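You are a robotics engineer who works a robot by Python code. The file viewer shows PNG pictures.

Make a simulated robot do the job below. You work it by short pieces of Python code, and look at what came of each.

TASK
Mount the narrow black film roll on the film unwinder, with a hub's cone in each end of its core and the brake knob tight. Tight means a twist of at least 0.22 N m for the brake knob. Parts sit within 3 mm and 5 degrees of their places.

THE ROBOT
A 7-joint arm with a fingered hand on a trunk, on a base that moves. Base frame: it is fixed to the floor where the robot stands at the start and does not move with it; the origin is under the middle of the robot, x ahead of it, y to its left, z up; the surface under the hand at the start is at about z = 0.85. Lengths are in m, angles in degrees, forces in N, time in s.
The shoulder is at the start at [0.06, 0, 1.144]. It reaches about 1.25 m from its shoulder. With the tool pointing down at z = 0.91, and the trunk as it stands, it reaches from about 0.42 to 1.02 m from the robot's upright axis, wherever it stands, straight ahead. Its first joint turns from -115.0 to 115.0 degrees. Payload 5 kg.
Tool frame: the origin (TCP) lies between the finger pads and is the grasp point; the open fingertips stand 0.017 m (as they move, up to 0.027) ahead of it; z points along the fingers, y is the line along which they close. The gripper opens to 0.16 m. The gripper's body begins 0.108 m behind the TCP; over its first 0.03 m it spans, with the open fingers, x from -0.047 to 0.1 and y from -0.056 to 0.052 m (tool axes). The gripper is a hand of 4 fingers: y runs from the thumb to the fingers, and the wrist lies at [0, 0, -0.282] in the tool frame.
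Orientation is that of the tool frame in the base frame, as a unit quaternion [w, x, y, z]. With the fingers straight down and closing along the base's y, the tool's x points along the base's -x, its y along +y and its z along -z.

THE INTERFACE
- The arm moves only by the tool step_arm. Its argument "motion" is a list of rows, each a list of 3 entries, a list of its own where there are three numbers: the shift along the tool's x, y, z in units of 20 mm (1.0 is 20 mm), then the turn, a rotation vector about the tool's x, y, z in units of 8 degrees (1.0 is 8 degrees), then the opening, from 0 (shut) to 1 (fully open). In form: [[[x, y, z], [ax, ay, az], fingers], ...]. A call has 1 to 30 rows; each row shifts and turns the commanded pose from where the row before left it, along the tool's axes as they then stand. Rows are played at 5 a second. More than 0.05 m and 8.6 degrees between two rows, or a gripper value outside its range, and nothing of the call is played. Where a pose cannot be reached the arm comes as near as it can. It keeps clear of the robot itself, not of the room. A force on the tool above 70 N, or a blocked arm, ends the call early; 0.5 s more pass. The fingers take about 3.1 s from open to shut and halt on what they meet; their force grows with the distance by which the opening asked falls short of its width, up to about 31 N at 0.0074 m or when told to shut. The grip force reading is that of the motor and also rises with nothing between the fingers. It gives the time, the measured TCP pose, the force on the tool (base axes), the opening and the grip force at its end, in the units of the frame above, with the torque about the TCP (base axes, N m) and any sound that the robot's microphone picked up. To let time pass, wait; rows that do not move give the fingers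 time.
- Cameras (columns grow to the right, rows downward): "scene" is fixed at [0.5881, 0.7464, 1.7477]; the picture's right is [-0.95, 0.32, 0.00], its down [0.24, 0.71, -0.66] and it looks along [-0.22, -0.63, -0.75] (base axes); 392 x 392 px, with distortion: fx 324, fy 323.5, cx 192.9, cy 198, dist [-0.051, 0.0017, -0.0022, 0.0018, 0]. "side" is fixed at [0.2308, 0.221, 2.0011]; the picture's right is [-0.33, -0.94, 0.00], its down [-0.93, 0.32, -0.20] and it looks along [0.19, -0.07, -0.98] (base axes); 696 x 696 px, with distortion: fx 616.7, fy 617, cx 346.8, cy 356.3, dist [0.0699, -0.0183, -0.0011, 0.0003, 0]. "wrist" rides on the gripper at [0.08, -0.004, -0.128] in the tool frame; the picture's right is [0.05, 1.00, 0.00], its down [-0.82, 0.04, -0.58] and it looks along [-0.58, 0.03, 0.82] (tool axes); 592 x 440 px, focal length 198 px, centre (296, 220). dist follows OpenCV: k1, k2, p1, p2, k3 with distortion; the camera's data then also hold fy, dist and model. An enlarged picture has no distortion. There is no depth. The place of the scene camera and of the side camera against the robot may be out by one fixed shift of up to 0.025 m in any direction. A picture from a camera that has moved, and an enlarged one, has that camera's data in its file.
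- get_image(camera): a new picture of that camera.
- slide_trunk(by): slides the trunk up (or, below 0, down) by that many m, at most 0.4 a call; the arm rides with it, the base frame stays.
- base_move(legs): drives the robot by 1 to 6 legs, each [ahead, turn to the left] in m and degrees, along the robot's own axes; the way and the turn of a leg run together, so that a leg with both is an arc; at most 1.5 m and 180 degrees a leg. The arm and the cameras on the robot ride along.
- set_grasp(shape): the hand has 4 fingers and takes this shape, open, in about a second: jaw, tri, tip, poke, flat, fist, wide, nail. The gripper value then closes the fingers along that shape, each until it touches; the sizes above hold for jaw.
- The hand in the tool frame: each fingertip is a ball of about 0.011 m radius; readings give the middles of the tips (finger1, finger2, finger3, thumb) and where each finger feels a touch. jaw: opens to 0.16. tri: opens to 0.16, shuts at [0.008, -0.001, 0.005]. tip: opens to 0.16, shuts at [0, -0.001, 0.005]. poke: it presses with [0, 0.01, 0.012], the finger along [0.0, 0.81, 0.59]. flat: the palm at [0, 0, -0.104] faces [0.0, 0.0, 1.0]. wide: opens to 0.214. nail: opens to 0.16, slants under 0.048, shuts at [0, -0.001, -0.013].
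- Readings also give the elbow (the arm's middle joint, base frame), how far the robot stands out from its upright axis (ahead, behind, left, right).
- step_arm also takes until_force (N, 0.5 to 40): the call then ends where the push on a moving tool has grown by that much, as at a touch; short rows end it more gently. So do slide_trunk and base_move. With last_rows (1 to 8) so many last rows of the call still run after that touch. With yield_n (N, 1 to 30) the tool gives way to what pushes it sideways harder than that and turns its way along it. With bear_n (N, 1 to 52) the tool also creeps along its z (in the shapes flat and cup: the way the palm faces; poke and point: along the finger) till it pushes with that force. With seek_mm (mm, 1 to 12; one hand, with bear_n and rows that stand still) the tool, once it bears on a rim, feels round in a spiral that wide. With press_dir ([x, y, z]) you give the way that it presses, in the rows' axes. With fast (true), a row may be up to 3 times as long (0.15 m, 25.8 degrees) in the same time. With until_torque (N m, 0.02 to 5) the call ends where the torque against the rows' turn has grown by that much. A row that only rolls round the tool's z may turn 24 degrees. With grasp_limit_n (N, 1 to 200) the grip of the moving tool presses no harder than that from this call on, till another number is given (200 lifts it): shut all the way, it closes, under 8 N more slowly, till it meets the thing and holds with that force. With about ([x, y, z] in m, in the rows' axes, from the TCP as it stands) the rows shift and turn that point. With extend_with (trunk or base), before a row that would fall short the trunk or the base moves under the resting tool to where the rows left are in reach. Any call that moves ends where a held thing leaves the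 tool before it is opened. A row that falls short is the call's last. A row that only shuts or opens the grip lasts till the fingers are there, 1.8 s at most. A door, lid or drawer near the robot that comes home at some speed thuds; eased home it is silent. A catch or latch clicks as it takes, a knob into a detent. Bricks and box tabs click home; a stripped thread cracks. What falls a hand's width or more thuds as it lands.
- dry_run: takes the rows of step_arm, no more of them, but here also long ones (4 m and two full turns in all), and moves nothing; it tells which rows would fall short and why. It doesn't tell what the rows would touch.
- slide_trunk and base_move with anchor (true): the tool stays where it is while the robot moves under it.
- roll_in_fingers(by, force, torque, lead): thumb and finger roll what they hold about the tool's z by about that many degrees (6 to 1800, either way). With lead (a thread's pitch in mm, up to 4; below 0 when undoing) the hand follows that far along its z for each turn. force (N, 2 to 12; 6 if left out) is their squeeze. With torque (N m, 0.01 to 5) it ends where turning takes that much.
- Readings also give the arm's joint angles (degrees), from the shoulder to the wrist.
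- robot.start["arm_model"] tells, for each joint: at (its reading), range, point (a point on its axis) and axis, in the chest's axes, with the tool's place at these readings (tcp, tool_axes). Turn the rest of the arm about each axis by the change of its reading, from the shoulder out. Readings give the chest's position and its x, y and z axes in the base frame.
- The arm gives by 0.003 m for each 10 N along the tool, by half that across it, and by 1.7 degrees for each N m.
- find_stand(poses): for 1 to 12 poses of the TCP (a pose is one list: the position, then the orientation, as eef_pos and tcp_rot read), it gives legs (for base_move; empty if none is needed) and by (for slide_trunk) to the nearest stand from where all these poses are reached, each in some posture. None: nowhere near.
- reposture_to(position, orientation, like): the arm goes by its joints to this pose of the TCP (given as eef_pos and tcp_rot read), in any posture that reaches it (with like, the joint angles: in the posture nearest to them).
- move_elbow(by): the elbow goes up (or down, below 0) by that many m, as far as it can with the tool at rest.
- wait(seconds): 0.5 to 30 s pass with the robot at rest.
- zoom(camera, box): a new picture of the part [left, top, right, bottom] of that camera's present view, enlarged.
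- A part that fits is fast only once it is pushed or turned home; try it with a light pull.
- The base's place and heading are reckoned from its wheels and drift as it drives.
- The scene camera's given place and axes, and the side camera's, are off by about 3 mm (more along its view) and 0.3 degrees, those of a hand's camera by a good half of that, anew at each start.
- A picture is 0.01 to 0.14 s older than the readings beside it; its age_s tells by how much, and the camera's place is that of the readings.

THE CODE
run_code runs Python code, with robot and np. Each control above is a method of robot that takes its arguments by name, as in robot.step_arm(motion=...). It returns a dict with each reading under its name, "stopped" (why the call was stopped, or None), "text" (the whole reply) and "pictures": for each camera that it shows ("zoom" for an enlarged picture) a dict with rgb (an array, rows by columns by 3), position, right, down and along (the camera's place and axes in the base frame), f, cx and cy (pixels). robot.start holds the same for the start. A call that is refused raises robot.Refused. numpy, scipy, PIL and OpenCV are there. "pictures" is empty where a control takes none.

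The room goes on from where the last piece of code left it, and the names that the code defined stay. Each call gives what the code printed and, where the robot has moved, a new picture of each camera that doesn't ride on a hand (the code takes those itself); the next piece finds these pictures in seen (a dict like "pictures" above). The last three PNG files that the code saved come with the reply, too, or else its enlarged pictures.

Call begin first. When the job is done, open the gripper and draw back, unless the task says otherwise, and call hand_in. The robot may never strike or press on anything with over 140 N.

Request:
begin()

```text
The code runs in /workdir/runs/start0.
clock: 0.0
eef_pos: [0.4168, -0.1467, 1.2907]
tcp_rot: [0.0, 0.0, 1.0, -0.001]
force: [0.1, 0.5, 1.2]
torque: [-0.02, -0.01, 0.02]
opening: 0.1601
grasp_force: 0.0
shape: jaw
fingertips: [[0.0295, 0.0891, 0.0073], [-0.0003, 0.0895, 0.007], [-0.0301, 0.0904, 0.0074], [0.0003, -0.0917, 0.0028]]
joint angles: [4.9, -13.7, -14.0, 116.9, -3.4, 76.4, -107.7]
elbow: [-0.0197, -0.0043, 1.6388]
trunk travel left (down, up): [-0.499, 0.491]
robot x, y, heading: [0.0012, -0.0008, 0.1]
stands out: [0.471, 0.31, 0.35, 0.35]
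chest position: [-0.0002, -0.0008, 1.1413]
chest axes: [[1.0, 0.0, 0.0], [0.0, 1.0, 0.0], [0.0, 0.0, 1.0]]
at 0 s; pictures: scene, side
```

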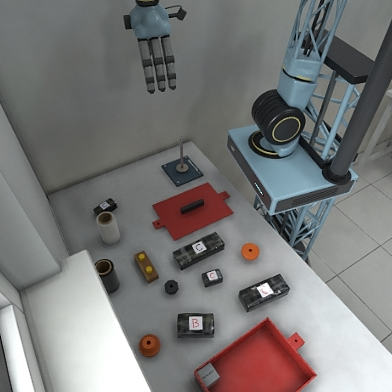

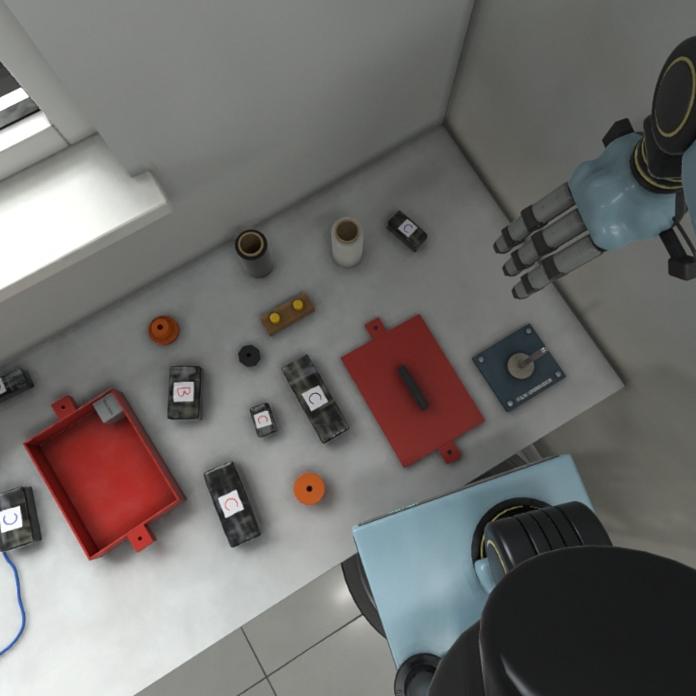

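```python
from PIL import Image
import cv2, json
print({k:v for k,v in robot.start.items() if k not in('pictures',)})
def save(p,name):
    Image.fromarray(p['rgb']).save(name)
def Z(cam,box,name):
    r=robot.zoom(camera=cam,box=box)
    p=r['pictures']['zoom']
    save(p,name)
    return p
z1=Z('side',[460,300,590,430],'z1.png')
z2=Z('side',[130,190,390,450],'z2.png')
z3=Z('scene',[130,120,230,220],'z3.png')
print({k:v for k,v in z1.items() if k!='rgb'},z1['rgb'].shape)
```

```text
{'stopped': None, 'text': 'clock: 0.0\neef_pos: [0.4168, -0.1467, 1.2907]\ntcp_rot: [0.0, 0.0, 1.0, -0.001]\nforce: [0.1, 0.5, 1.2]\ntorque: [-0.02, -0.01, 0.02]\nopening: 0.1601\ngrasp_force: 0.0\nshape: jaw\nfingertips: [[0.0295, 0.0891, 0.0073], [-0.0003, 0.0895, 0.007], [-0.0301, 0.0904, 0.0074], [0.0003, -0.0917, 0.0028]]\njoint angles: [4.9, -13.7, -14.0, 116.9, -3.4, 76.4, -107.7]\nelbow: [-0.0197, -0.0043, 1.6388]\ntrunk travel left (down, up): [-0.499, 0.491]\nrobot x, y, heading: [0.0012, -0.0008, 0.1]\nstands out: [0.471, 0.31, 0.35, 0.35]\nchest position: [-0.0002, -0.0008, 1.1413]\nchest axes: [[1.0, 0.0, 0.0], [0.0, 1.0, 0.0], [0.0, 0.0, 1.0]]', 'clock': 0.0, 'eef_pos': [0.4168, -0.1467, 1.2907], 'tcp_rot': [0.0, 0.0, 1.0, -0.001], 'force': [0.1, 0.5, 1.2], 'torque': [-0.02, -0.01, 0.02], 'opening': 0.1601, 'grasp_force': 0.0, 'shape': 'jaw', 'fingertips': [[0.0295, 0.0891, 0.0073], [-0.0003, 0.0895, 0.007], [-0.0301, 0.0904, 0.0074], [0.0003, -0.0917, 0.0028]], 'joint angles': [4.9, -13.7, -14.0, 116.9, -3.4, 76.4, -107.7], 'elbow': [-0.0197, -0.0043, 1.6388], 'trunk travel left (down, up)': [-0.499, 0.491], 'robot x, y, heading': [0.0012, -0.0008, 0.1], 'stands out': [0.471, 0.31, 0.35, 0.35], 'chest position': [-0.0002, -0.0008, 1.1413], 'chest axes': [[1.0, 0.0, 0.0], [0.0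, 1.0, 0.0], [0.0, 0.0, 1.0]], 'arm_model': {'at': [4.87, -13.73, -14.03, 116.93, -3.4, 76.42, -107.7], 'range': [[-112.0, 112.0], [-18.0, 155.0], [-147.0, 147.0], [2.0, 147.0], [-164.0, 164.0], [-115.0, 115.0], [-172.0, 172.0]], 'point': [[0.06, 0.0, -0.0999], [0.06, 0.0, 0.0001], [0.0246, 0.003, 0.1456], [-0.0184, -0.0039, 0.495], [0.1271, -0.053, 0.5023], [0.4172, -0.1457, 0.4287], [0.4172, -0.1457, 0.3587]], 'axis': [[0.0, 0.0, -1.0], [0.0848, 0.9964, 0.0], [-0.2364, 0.0201, 0.9714], [0.3169, 0.9467, 0.0575], [0.926, -0.2957, -0.2348], [0.3042, 0.9526, 0.0], [0.0, 0.0, -1.0]], 'slides': [False, False, False, False, False, False, False], 'tcp': [0.4172, -0.1457, 0.147], 'tool_axes': [[-1.0, 0.0002, 0.0], [0.0002, 1.0, 0.0], [0.0, 0.0, -1.0]]}}
{'position': array([0.2308, 0.221 , 2.0011]), 'right': array([-0.3273, -0.9449,  0.    ]), 'down': array([-0.9257,  0.3206, -0.2009]), 'along': array([ 0.1898, -0.0657, -0.9796]), 'f': 3314.7, 'cx': -602.2, 'cy': 301.0, 'age_s': 0.083} (696, 696, 3)
at 0 s; pictures: z1.png, z2.png, z3.png
```

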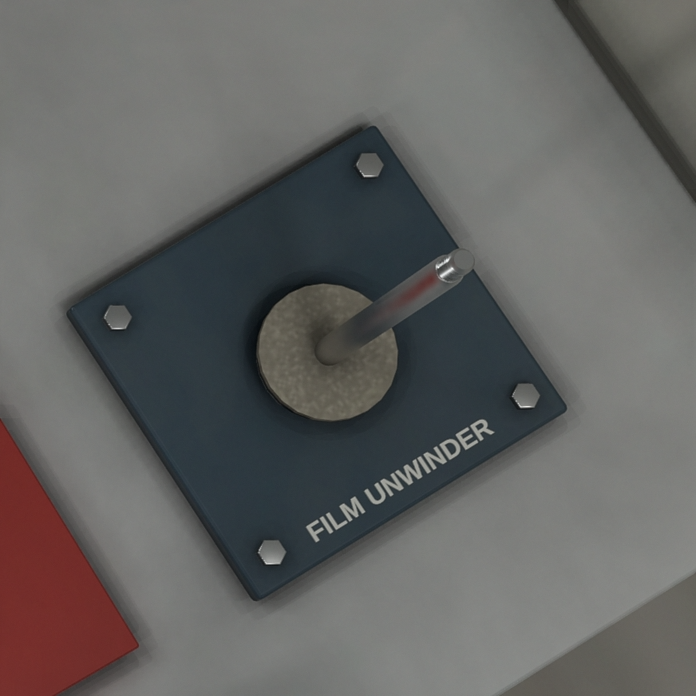

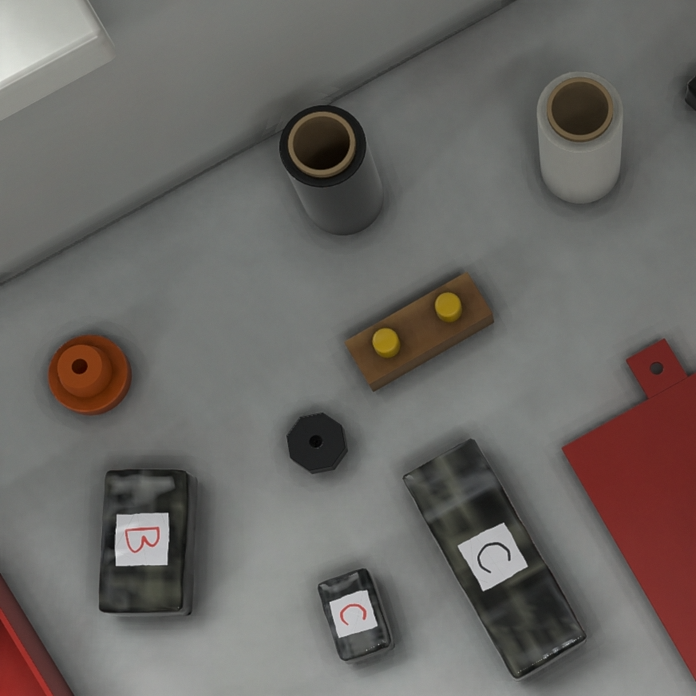

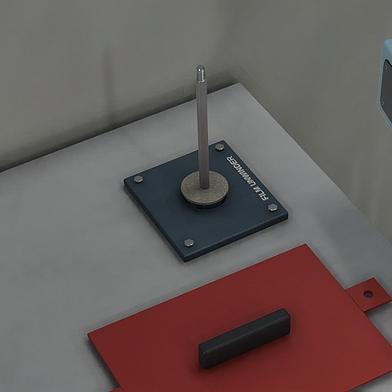

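```python
def ZZ(cam,c,w):
    r=robot.zoom(camera=cam,box=[c[0]-w/2,c[1]-w/2,c[0]+w/2,c[1]+w/2])
    return r['pictures']['zoom']
P={}
P['s_hA']=ZZ('side',(164,330),80);P['s_hB']=ZZ('side',(310,488),80);P['s_k']=ZZ('side',(250,356),80);P['s_r']=ZZ('side',(254,254),80)
P['c_hA']=ZZ('scene',(150,346),50);P['c_hB']=ZZ('scene',(250,251),50);P['c_k']=ZZ('scene',(171,287),50);P['c_r']=ZZ('scene',(106,275),50)
def mont(ps,name,sz=520):
    ims=[cv2.resize(p['rgb'],(sz,sz),interpolation=cv2.INTER_CUBIC) for p in ps]
    rows=[np.hstack(ims[i:i+2]) for i in range(0,len(ims),2)]
    Image.fromarray(np.vstack(rows)).save(name)
mont([P[k] for k in['s_hA','s_hB','s_k','s_r']],'m1.png')
mont([P[k] for k in['c_hA','c_hB','c_k','c_r']],'m2.png')
w=robot.get_image(camera='wrist')['pictures']['wrist'];save(w,'w.png')
print({k:v for k,v in w.items() if k!='rgb'})
```

```text
{'position': array([ 0.3358, -0.1494,  1.4201]), 'right': array([-5.060e-02,  9.987e-01,  5.000e-04]), 'down': array([0.815 , 0.0411, 0.5779]), 'along': array([ 0.5772,  0.0296, -0.816 ]), 'f': 198.2, 'cx': 296.0, 'cy': 220.0, 'age_s': 0.041}
at 0 s; pictures: m1.png, m2.png, w.png
```

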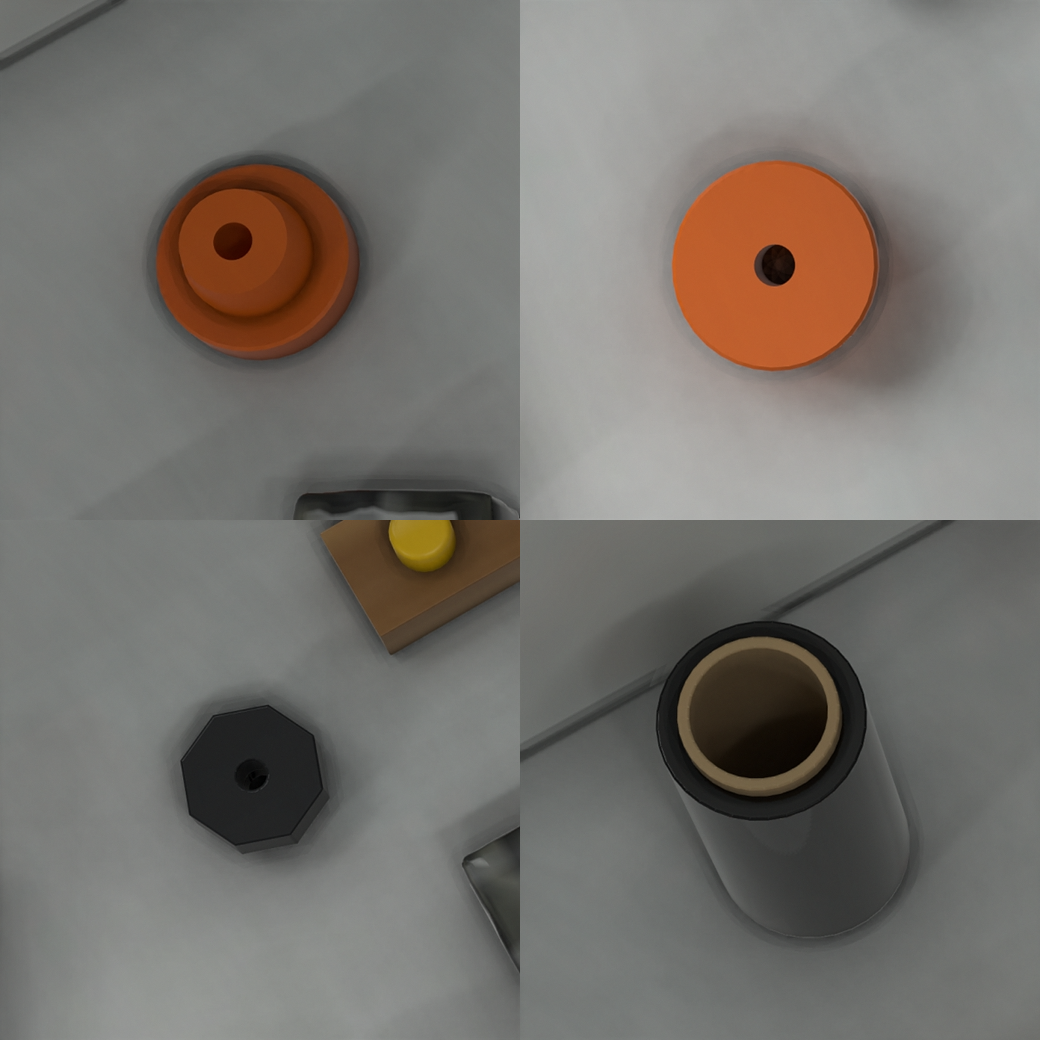

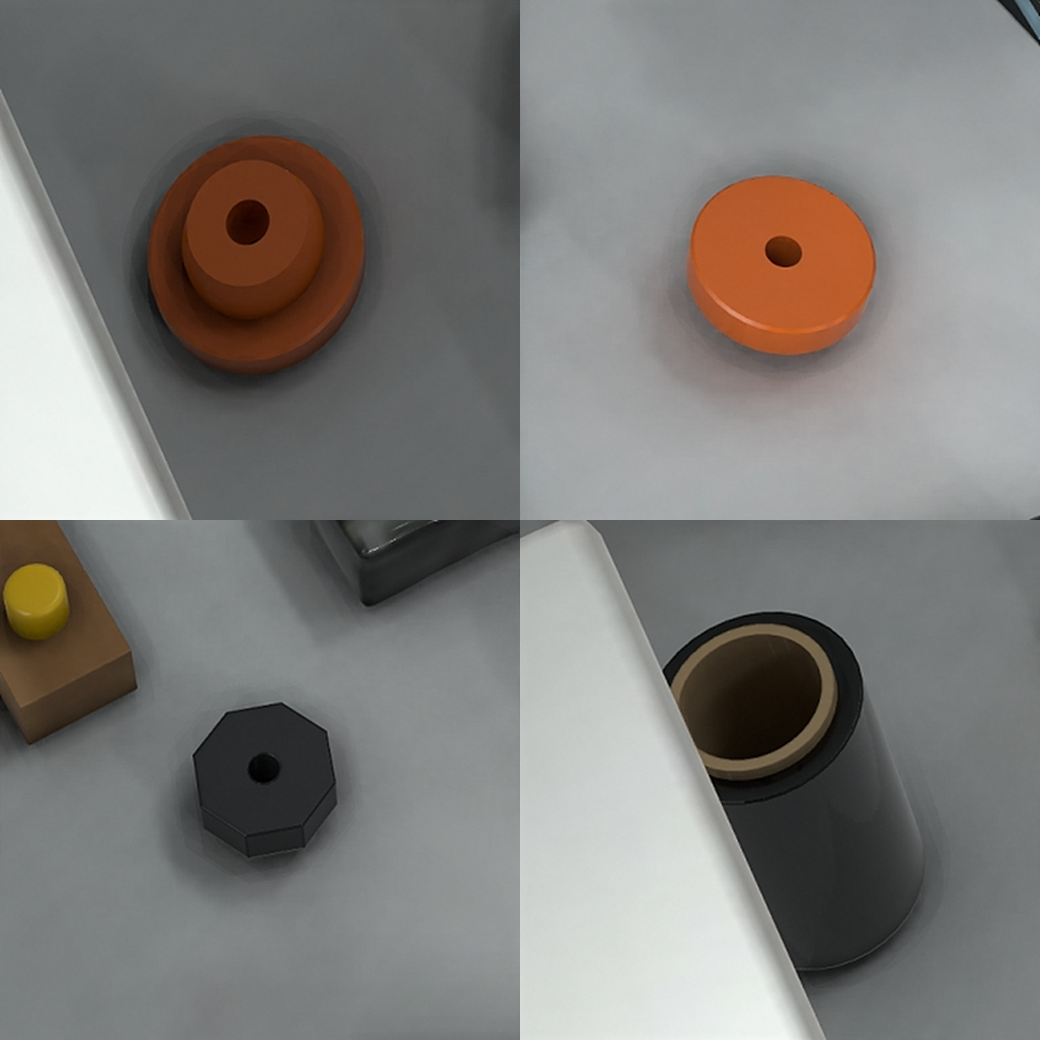

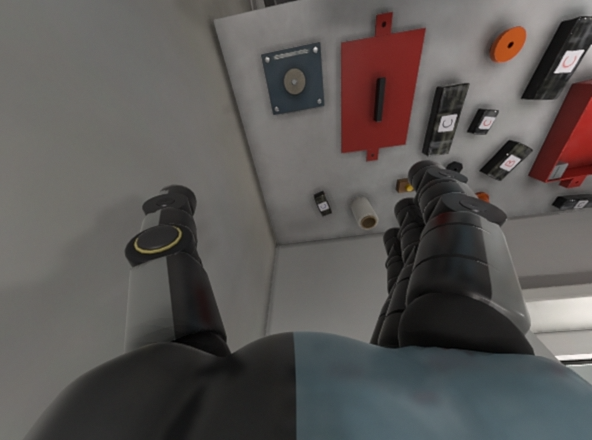

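```python
def ray(p,u,v):
    d=np.array(p['along'])+(u-p['cx'])/p['f']*np.array(p['right'])+(v-p['cy'])/p['f']*np.array(p['down'])
    return np.array(p['position']),d/np.linalg.norm(d)
def tri(rs):
    A=np.zeros((3,3));b=np.zeros(3)
    for o,d in rs:
        M=np.eye(3)-np.outer(d,d);A+=M;b+=M@o
    x=np.linalg.solve(A,b)
    return x,[float(np.linalg.norm(np.cross(x-o,d))) for o,d in rs]
def onz(p,u,v,z):
    o,d=ray(p,u,v);return o+d*(z-o[2])/d[2]
def proj(p,X):
    d=np.array(X)-np.array(p['position']);z=d@np.array(p['along'])
    return np.stack([p['cx']+p['f']*(d@np.array(p['right']))/z,p['cy']+p['f']*(d@np.array(p['down']))/z],-1)
np.set_printoptions(precision=4,suppress=True,linewidth=150)
def mr(k,u,v):
    s=P[k]['rgb'].shape[0]/520
    return ray(P[k],(u%520)*s,(v%520)*s)
def mz(k,u,v,z):
    o,d=mr(k,u,v);return o+d*(z-o[2])/d[2]
hA=tri([mr('s_hA',233,241),mr('c_hA',247,221)]);print('hA top',hA)
hB=tri([mr('s_hB',775,265),mr('c_hB',783,251)]);print('hB top',hB)
kn=tri([mr('s_k',252,775),mr('c_k',264,767)]);print('knob top',kn)
ro=tri([mr('s_r',759,714),mr('c_r',754,695)]);print('roll top',ro)
print('sp top',tri([ray(z1,462,261),ray(z3,201,67)]))
print('sp shoulder',tri([ray(z1,447,269),ray(z3,201,81)]))
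print('sp base',tri([ray(z1,328,352),ray(z3,204,186)]))
for a,b in [((370,164),(138,179)),((118,316),(189,242)),((272,551),(272,207)),((526,395),(220,146))]:
    print('bolt',tri([ray(z1,*a),ray(z3,*b)]))
d=lambda k,a,b,z:np.linalg.norm(mz(k,*a,z)-mz(k,*b,z))
print('hB dia',d('s_hB',(672,265),(878,265),hB[0][2]),'hole',d('s_hB',(754,265),(796,265),hB[0][2]))
print('hA top dia',d('s_hA',(179,241),(287,241),hA[0][2]),'cone base',d('s_hA',(179,253),(313,253),hA[0][2]-.02))
print('knob',d('s_k',(181,761),(323,790),kn[0][2]),'hole',d('s_k',(235,775),(269,775),kn[0][2]))
print('roll',d('s_r',(656,720),(866,720),ro[0][2]),d('s_r',(677,714),(841,714),ro[0][2]),d('s_r',(689,714),(829,714),ro[0][2]))
print('disc',np.linalg.norm(onz(z1,258,352,.87)-onz(z1,398,352,.87)))
print('roll foot',mz('s_r',812,845,.85))
print('wall',onz(z2,0,285,.85),onz(z2,510,2,.85))
```

```text
hA top (array([0.6111, 0.4559, 0.8856]), [0.0014678432776033571, 0.0014678432776035197])
hB top (array([0.2426, 0.2874, 0.8867]), [0.0011140825843676187, 0.00111408258436756])
knob top (array([0.5091, 0.3176, 0.876 ]), [0.001283854633961921, 0.0012838546339617985])
roll top (array([0.6785, 0.2466, 0.9635]), [0.001629388120375405, 0.0016293881203755293])
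sp top (array([ 0.3258, -0.1507,  1.0259]), [0.0008335533930262238, 0.0008335533930262679])
sp shoulder (array([ 0.3263, -0.1515,  1.0095]), [0.0011476764542782299, 0.001147676454278131])
sp base (array([ 0.3262, -0.1518,  0.8763]), [0.0005035392421243334, 0.0005035392421243445])
bolt (array([ 0.3842, -0.1946,  0.8661]), [0.0009910417202984528, 0.0009910417202984223])
bolt (array([ 0.3621, -0.09  ,  0.8676]), [0.0011956987507668459, 0.0011956987507669567])
bolt (array([ 0.2685, -0.11  ,  0.8672]), [0.0007406167747391023, 0.0007406167747390687])
bolt (array([ 0.2898, -0.2132,  0.8684]), [0.001062437284893016, 0.0010624372848930918])
hB dia 0.05590160021716477 hole 0.01139741363650932
hA top dia 0.030828107975369983 cone base 0.03891148127910378
knob 0.04176017624932292 hole 0.009726530938644843
roll 0.05739169199774841 0.04483441356380703 0.03827327987154264
disc 0.048613781625842074
roll foot [0.6841 0.2461 0.85  ]
wall [0.7018 0.5007 0.85  ] [0.7904 0.0819 0.85  ]
at 0 s; pictures: none, as the robot has not moved
```

```python
a=Z('side',[0,100,260,360],'z1.png')
b=Z('scene',[0,200,190,390],'z2.png')
c=Z('side',[330,100,660,430],'z3.png')
```

```text
at 0 s; pictures: z1.png, z2.png, z3.png
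```

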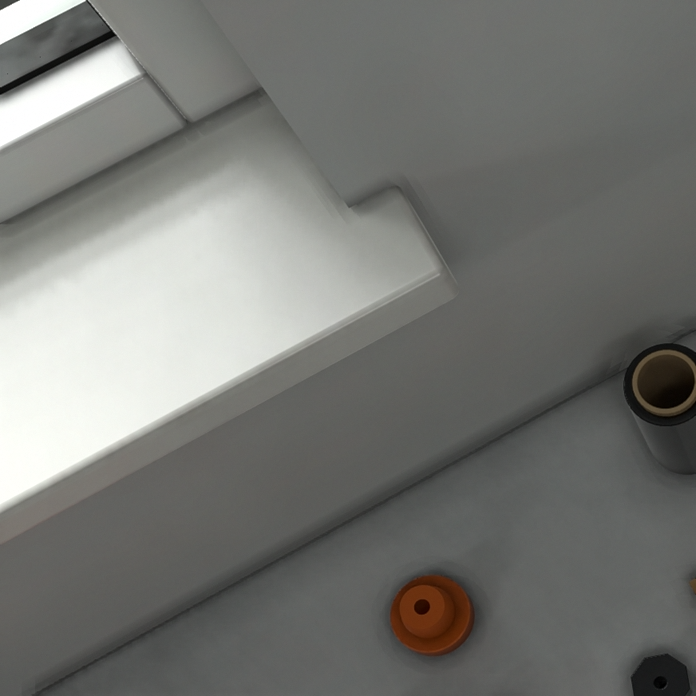

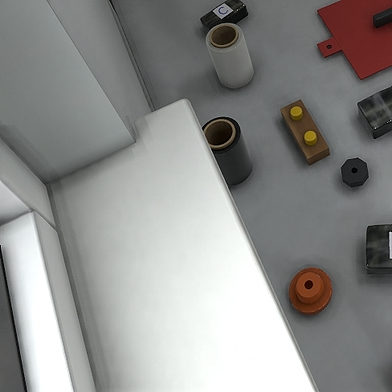

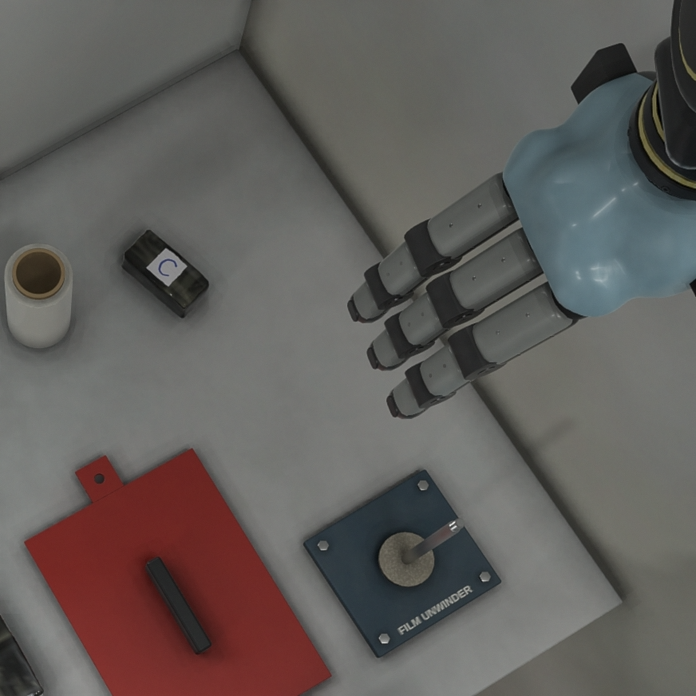

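```python
print('sill outer corner',tri([ray(a,440,270),ray(b,187,99)]))
print('sill wall corner',tri([ray(a,397,184),ray(b,146,116)]))
print('sill reveal corner',tri([ray(a,349,208),ray(b,135,142)]))
s=tri([ray(a,440,270),ray(b,187,99)])[0]
print('sill edge',onz(a,0,511,s[2]))
for q in [(240,50),(622,600),(470,696),(0,178)]: print(q,onz(c,*q,.855))
print('white roll',tri([ray(c,39,272),ray(b,224,36)]))
wz=robot.zoom(camera='wrist',box=[245,30,345,130])['pictures']['zoom'];save(wz,'z1.png')
wz2=robot.zoom(camera='wrist',box=[460,0,560,100])['pictures']['zoom'];save(wz2,'z2.png')
print(wz['rgb'].shape,proj(wz,[[0.3258,-0.1507,1.0259],[0.3262,-0.1518,0.8763],[ 0.3842, -0.1946,  0.8661],[ 0.2685, -0.11  ,  0.8672]]),proj(wz2,hB[0]))
```

```text
sill outer corner (array([0.6805, 0.3353, 1.1835]), [0.0026882282058994524, 0.002688228205899507])
sill wall corner (array([0.7253, 0.3439, 1.1907]), [0.007748865936216962, 0.007748865936216565])
sill reveal corner (array([0.7328, 0.3705, 1.1834]), [0.00043372906024157865, 0.00043372906024156076])
sill edge [0.6294 0.5823 1.1835]
(240, 50) [ 0.8437 -0.1975  0.855 ]
(622, 600) [ 0.2324 -0.3247  0.855 ]
(470, 696) [ 0.1983 -0.1652  0.855 ]
(0, 178) [0.7931 0.0641 0.855 ]
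white roll (array([0.647 , 0.076 , 0.9613]), [0.001975258374372604, 0.0019752583743727187])
(440, 592, 3) [[297.6685 184.432 ]
 [296.0552 194.7613]
 [213.1981 321.2332]
 [389.9809  49.9079]] [328.717  158.0876]
at 0 s; pictures: z1.png, z2.png
```

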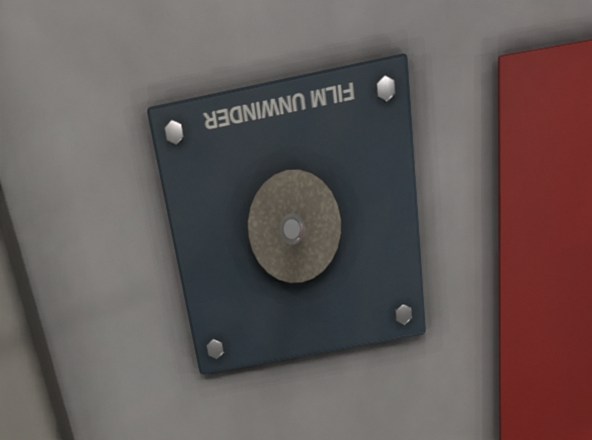

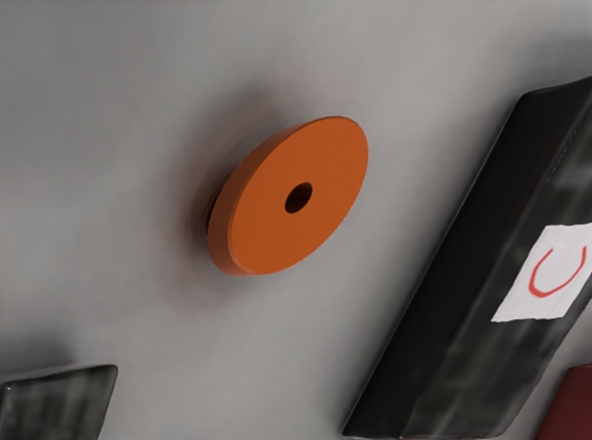

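```python
from scipy.optimize import least_squares
obs=[(wz,[0.3842,-0.1946,0.8661],(215,348)),(wz,[0.3621,-0.09,0.8676],(404,314)),(wz,[0.2685,-0.11,0.8672],(386,87)),(wz,[0.2898,-0.2132,0.8684],(174,131)),(wz,[0.3258,-0.1507,1.0259],(291.5,228.5)),(wz2,hB[0],(298,197))]
def res(s):
    out=[]
    for p,X,uv in obs:
        o,d=ray(p,*uv);out+=list(np.cross(np.array(X)+s-o,d))
    return out
r=least_squares(res,[0,0,0]);print(r.x,np.round(r.fun,4))
SH=r.x
for n,x in [('hA',hA),('hB',hB),('kn',kn),('ro',ro)]: print(n,x[0]+SH)
from scipy.spatial.transform import Rotation as Rot
def q2R(q): return Rot.from_quat([q[1],q[2],q[3],q[0]]).as_matrix()
def R2q(R):
    q=Rot.from_matrix(R).as_quat();return [float(q[3]),float(q[0]),float(q[1]),float(q[2])]
R0=np.array([[-1,0,0],[0,1,0],[0,0,-1.]])
def Rd(yaw): return Rot.from_euler('z',yaw,degrees=True).as_matrix()@R0
for yaw in [-90,-45,0,12,45,90,135,180]:
    print(yaw,[robot.find_stand(poses=[[*p,*R2q(Rd(yaw))]])['text'] for p in ([0.335,-0.152,0.89],[0.335,-0.152,1.16])])
```

```text
[ 0.0133 -0.0005 -0.0052] [ 0.0009 -0.0001  0.0001  0.0004 -0.0004 -0.      0.0003  0.0004 -0.     -0.0001 -0.0004  0.0001 -0.0013  0.0001 -0.     -0.0002  0.0004  0.0004]
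hA [0.6244 0.4554 0.8805]
hB [0.2559 0.2869 0.8815]
kn [0.5224 0.3172 0.8709]
ro [0.6918 0.2462 0.9584]
-90 ['legs: [[0.0, -90.0], [-0.075, 0.0], [0.0, 90.0]]\nby: 0.0', 'legs: []\nby: 0.0']
-45 ['legs: [[0.0, -90.0], [-0.075, 0.0], [0.0, 90.0]]\nby: 0.0', 'legs: []\nby: 0.0']
0 ['legs: [[0.0, -90.0], [-0.075, 0.0], [0.0, 90.0]]\nby: 0.0', 'legs: []\nby: 0.1']
12 ['legs: [[0.0, -90.0], [-0.075, 0.0], [0.0, 90.0]]\nby: 0.0', 'legs: []\nby: 0.0']
45 ['legs: [[0.0, -90.0], [-0.075, 0.0], [0.0, 90.0]]\nby: 0.0', 'legs: []\nby: 0.1']
90 ['legs: [[0.0, -90.0], [-0.075, 0.0], [0.0, 90.0]]\nby: 0.0', 'legs: []\nby: 0.1']
135 ['legs: [[0.0, -90.0], [-0.075, 0.0], [0.0, 90.0]]\nby: 0.0', 'legs: []\nby: 0.0']
180 ['legs: [[0.0, -90.0], [-0.075, 0.0], [0.0, 90.0]]\nby: 0.0', 'legs: []\nby: 0.1']
at 0 s; pictures: scene, side
```

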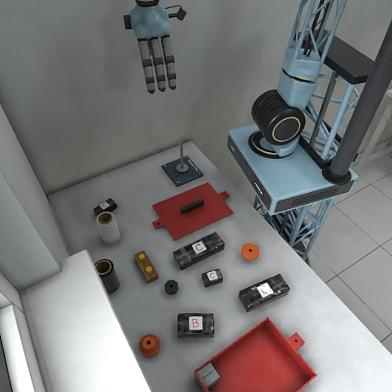

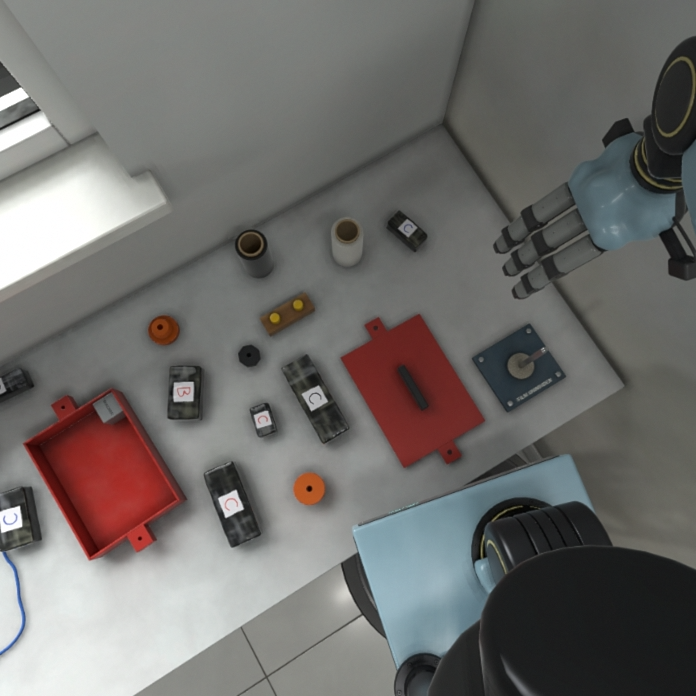

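```python
Z('scene',[210,0,392,182],'z1.png');Z('scene',[230,130,392,330],'z2.png');Z('side',[0,400,296,696],'z3.png')
```

```text
at 0 s; pictures: z1.png, z2.png, z3.png
```

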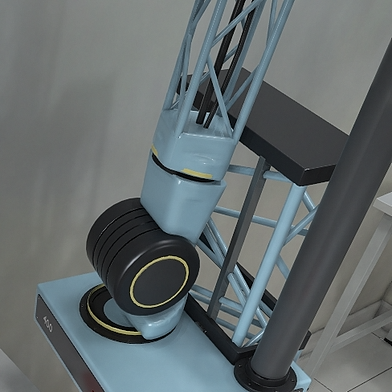

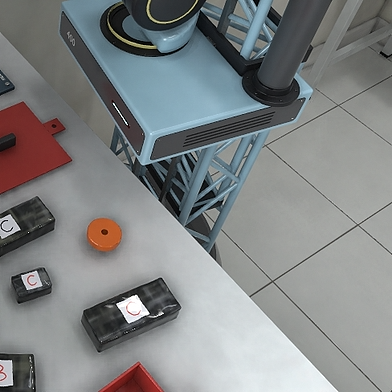

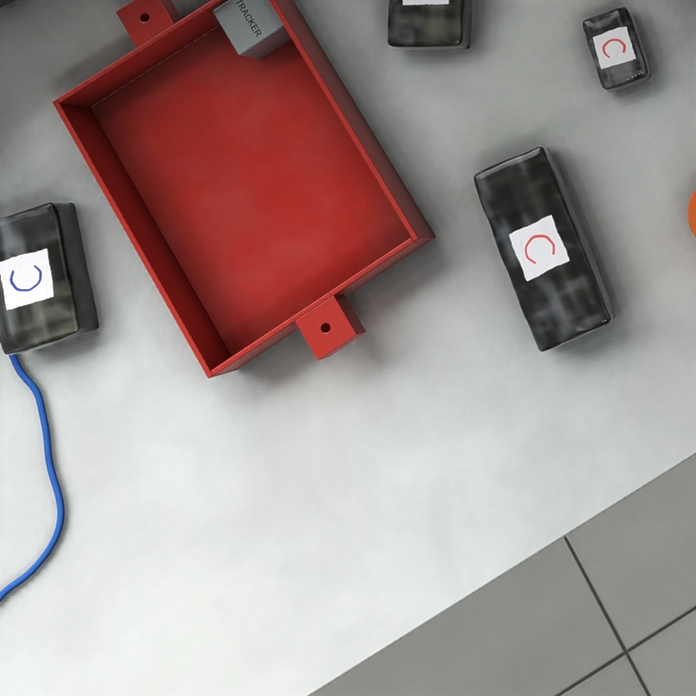

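```python
sc=seen['scene']
for q in [(358,185),(391,168),(370,183)]: print(q,onz(sc,*q,0))
print(onz(sc,385,95,0.75))
r=robot.base_move(legs=[[-0.16,0]]);print(r['text'])
```

```text
(358, 185) [-1.1251 -0.4433  0.    ]
(391, 168) [-1.4897 -0.5141  0.    ]
(370, 183) [-1.2239 -0.4315  0.    ]
[-0.9975 -0.481   0.75  ]
clock: 1.7
eef_pos: [0.2587, -0.1459, 1.2895]
tcp_rot: [0.0, 0.001, 1.0, -0.001]
force: [-0.2, -1.1, 0.2]
torque: [-0.01, -0.01, 0.0]
opening: 0.1601
grasp_force: 0.0
shape: jaw
fingertips: [[0.0295, 0.0891, 0.0073], [-0.0003, 0.0895, 0.007], [-0.0301, 0.0904, 0.0074], [0.0003, -0.0917, 0.0028]]
joint angles: [4.9, -13.7, -14.0, 116.9, -3.4, 76.4, -107.7]
elbow: [-0.1753, -0.0044, 1.6378]
trunk travel left (down, up): [-0.499, 0.491]
robot x, y, heading: [-0.1624, 0.0011, -0.0]
stands out: [0.47, 0.31, 0.35, 0.35]
chest position: [-0.1583, 0.0011, 1.1444]
chest axes: [[1.0, -0.0008, 0.0003], [0.0008, 1.0, 0.0], [-0.0003, 0.0, 1.0]]
at 2 s; pictures: scene, side
```

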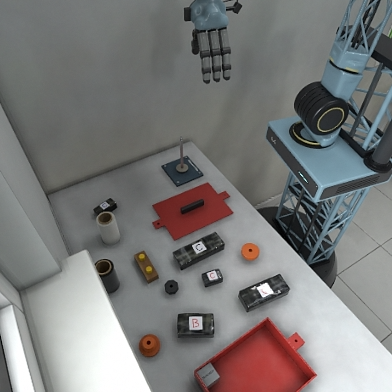

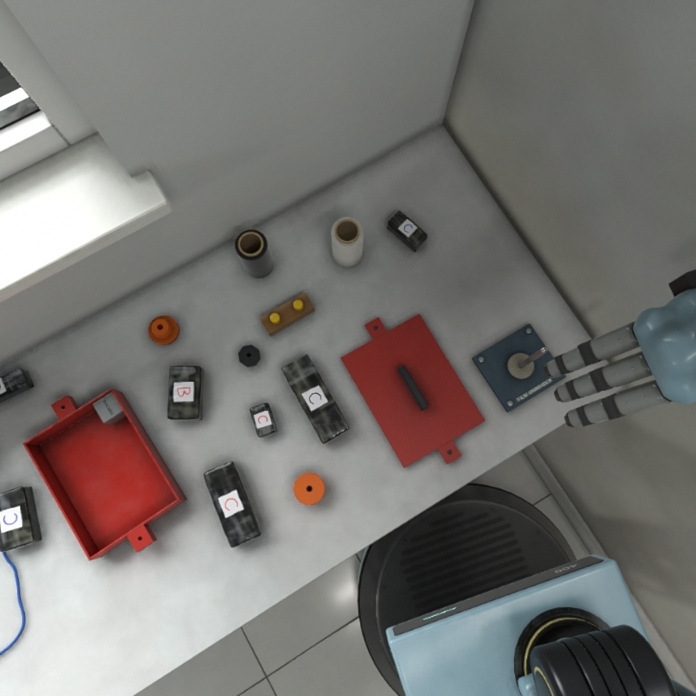

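```python
S={'r':r,'g':1.0}
def upd(r):
    S['r']=r;return r
def pose():
    r=S['r'];return np.array(r['eef_pos']),q2R(r['tcp_rot'])
def brief(r=None):
    r=r or S['r']
    keys=['clock','eef_pos','tcp_rot','force','torque','opening','grasp_force','stopped']
    print({k:r.get(k) for k in keys})
    for l in r['text'].split('\n'):
        if not any(l.startswith(k) for k in ['clock','eef_pos','tcp_rot','force:','torque:','opening','grasp_force','chest','stands','robot x','trunk','shape','elbow']): print('   ',l)
def mkrows(p0,R0_,p1,R1,g,step=0.03,astep=7.0,n=None):
    rv=Rot.from_matrix(R0_.T@R1).as_rotvec()
    n=n or max(1,int(np.ceil(np.linalg.norm(p1-p0)/step)),int(np.ceil(np.degrees(np.linalg.norm(rv))/astep)))
    rows=[];R=R0_.copy();dR=Rot.from_rotvec(rv/n).as_matrix()
    for i in range(n):
        d=R.T@((p1-p0)/n)
        rows.append([[float(x) for x in d/0.02],[float(x) for x in np.degrees(rv/n)/8],float(g)])
        R=R@dR
    return rows
def go(p=None,R=None,g=None,step=0.03,astep=7.0,v=True,**kw):
    p0,Rc=pose()
    p=p0 if p is None else np.array(p,float);R=Rc if R is None else R
    if g is not None:S['g']=g
    rows=mkrows(p0,Rc,p,R,S['g'],step,astep)
    for i in range(0,len(rows),30):
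        r=upd(robot.step_arm(motion=rows[i:i+30],**kw))
        if r['stopped']:break
    if v:brief(r)
    return r
def dry(wps):
    p0,Rc=pose();rows=[]
    for p,R in wps:
        rows+=mkrows(p0,Rc,np.array(p,float),R,S['g'],0.12,25);p0,Rc=np.array(p,float),R
    print(robot.dry_run(motion=rows)['text'])
def Rt(yaw,tilt):
    # tilt>0: the wrist leans to the camera side (toward the robot at yaw 0)
    return Rd(yaw)@Rot.from_euler('y',-tilt,degrees=True).as_matrix()
print(Rt(0,30))
def W(name='w.png'):
    w=robot.get_image(camera='wrist')['pictures']['wrist'];save(w,name);return w
def WZ(X,wd=100,name=None):
    w=robot.get_image(camera='wrist')['pictures']['wrist']
    u,v=proj(w,X);h=wd*440/592
    u=np.clip(u,wd/2,592-wd/2);v=np.clip(v,h/2,440-h/2)
    z=robot.zoom(camera='wrist',box=[float(u-wd/2),float(v-h/2),float(u+wd/2),float(v+h/2)])['pictures']['zoom']
    if name:save(z,name)
    return z
go([0.40,0.1,1.2],Rt(12,0))
r=upd(robot.set_grasp(shape='tip'));brief()
W()
```

```text
[[-0.866  0.     0.5  ]
 [ 0.     1.     0.   ]
 [-0.5    0.    -0.866]]
{'clock': 4.2, 'eef_pos': [0.3994, 0.0999, 1.2012], 'tcp_rot': [-0.001, -0.104, 0.995, 0.001], 'force': [-0.4, 0.2, -0.4], 'torque': [0.02, -0.01, 0.01], 'opening': 0.1601, 'grasp_force': 0.0, 'stopped': None}
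    fingertips: [[0.0301, 0.0901, 0.006], [-0.0001, 0.0902, 0.0059], [-0.0303, 0.0902, 0.0068], [0.0003, -0.0917, 0.0028]]
    joint angles: [-8.8, 3.3, 2.7, 111.7, -0.2, 65.0, -90.4]
    joints allow a turn about the tool's z of: [260.0, -80.0]
{'clock': 5.1, 'eef_pos': [0.3993, 0.0997, 1.2012], 'tcp_rot': [0.0, -0.104, 0.995, 0.002], 'force': [-0.4, 0.2, 0.2], 'torque': [-0.02, -0.01, -0.01], 'opening': 0.1601, 'grasp_force': 0.1, 'stopped': None}
    fingertips: [[0.0306, 0.1224, -0.013], [-0.0001, 0.0902, 0.0059], [-0.0293, 0.1232, -0.0128], [0.0006, -0.0934, 0.0041]]
    joint angles: [-8.8, 3.3, 2.7, 111.7, -0.1, 64.9, -90.5]
at 5 s; pictures: scene, side, w.png
```

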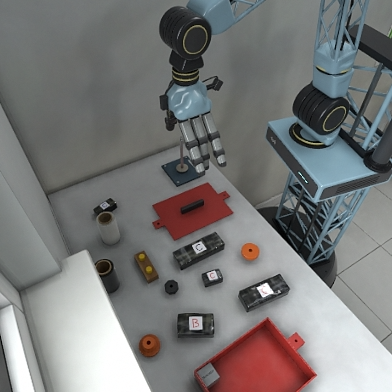

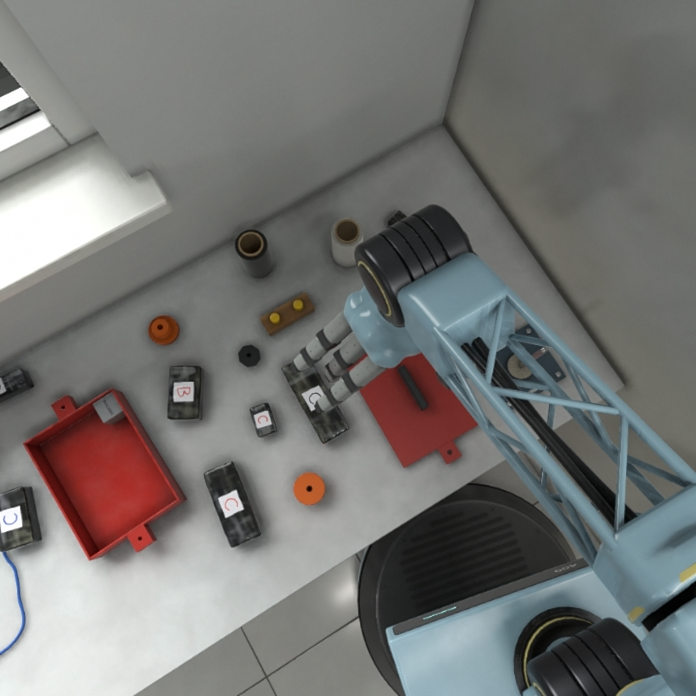

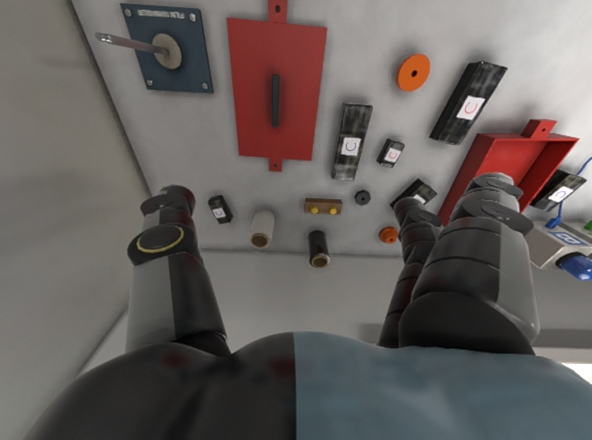

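```python
HA=hA[0]+SH;HB=hB[0]+SH;KN=kn[0]+SH;RO=ro[0]+SH;SP=np.array([0.339,-0.152,1.0207])
v1_sp=WZ(SP-[0,0,.05],130,'z1.png')
v1_sp2=WZ(SP,50)
v1_hA=WZ(HA,60);v1_k=WZ(KN,60);v1_r=WZ(RO,70)
def mont2(ps,name):
    ims=[p['rgb'] if isinstance(p,dict) else p for p in ps]
    ims=[cv2.resize(i,(592,440)) if i.shape[:2]!=(440,592) else i for i in ims]
    if len(ims)%2: ims.append(np.zeros_like(ims[0]))
    Image.fromarray(np.vstack([np.hstack(ims[i:i+2]) for i in range(0,len(ims),2)])).save(name)
mont2([v1_sp2,v1_hA,v1_k,v1_r],'m1.png')
Z('scene',[130,0,300,180],'z3.png')
print(proj(v1_sp2,SP),proj(v1_hA,HA),proj(v1_k,KN),proj(v1_r,RO))
```

```text
[296.4481 220.5343] [296.241  220.3903] [295.6595 219.9756] [295.9371 219.8267]
at 5 s; pictures: z1.png, m1.png, z3.png
```

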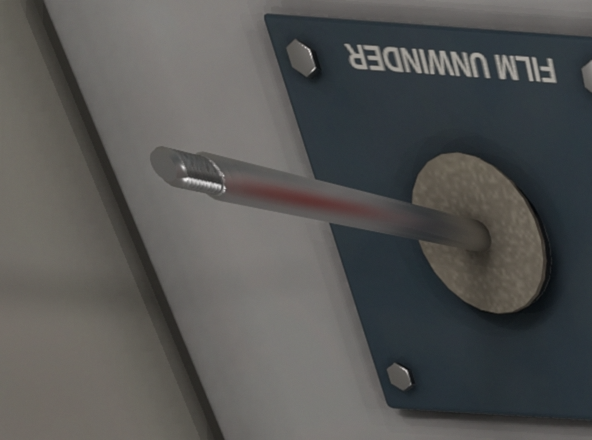

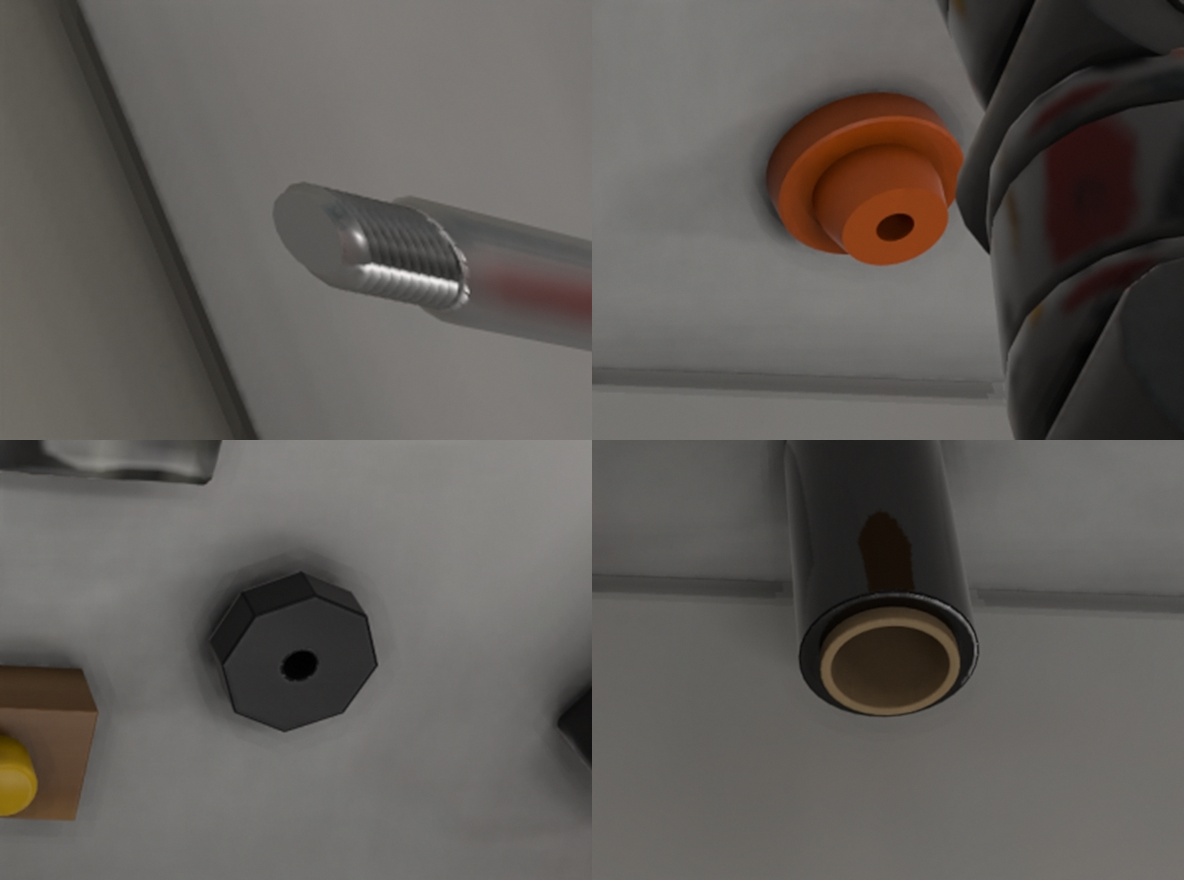

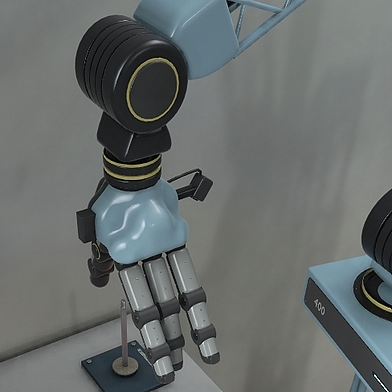

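```python
r=upd(robot.set_grasp(shape='jaw'))
V={}
def view(name,X,wd=60):
    z=WZ(X,wd);z['tp'],z['tR']=pose();V[name]=z;return z
go([SP[0],SP[1]+0.0,1.075],Rt(12,0),g=0.5)
view('sp12',SP,60);view('sp12b',[SP[0],SP[1],0.871],200)
go([SP[0],SP[1],1.075],Rt(-78,0),astep=8)
view('sp-78',SP,60);view('sp-78b',[SP[0],SP[1],0.871],200)
mont2([V[k] for k in ['sp12','sp12b','sp-78','sp-78b']],'m1.png')
```

```text
{'clock': 8.5, 'eef_pos': [0.3406, -0.1514, 1.0766], 'tcp_rot': [0.0, -0.104, 0.995, 0.002], 'force': [0.0, -0.4, 0.4], 'torque': [0.0, -0.05, 0.04], 'opening': 0.08, 'grasp_force': 0.1, 'stopped': None}
    fingertips: [[0.0307, 0.0501, 0.0057], [0.0003, 0.0509, 0.0064], [-0.0306, 0.0499, 0.006], [0.0, -0.0534, 0.0037]]
    joint angles: [8.8, 6.1, -11.0, 126.3, 1.9, 47.8, -123.0]
    joints allow a turn about the tool's z of: [300.0, -50.0]
{'clock': 11.3, 'eef_pos': [0.3397, -0.1503, 1.074], 'tcp_rot': [0.001, 0.629, 0.778, -0.001], 'force': [0.0, 1.0, 0.4], 'torque': [0.01, 0.02, 0.01], 'opening': 0.0798, 'grasp_force': 0.0, 'stopped': None}
    fingertips: [[0.0307, 0.0501, 0.0057], [0.0003, 0.0509, 0.0064], [-0.0306, 0.0499, 0.006], [0.0, -0.0534, 0.0037]]
    joint angles: [2.7, 6.2, -17.3, 126.6, 2.4, 47.4, -33.7]
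    joints allow a turn about the tool's z of: [210.0, -140.0]
at 11 s; pictures: scene, side, m1.png
```

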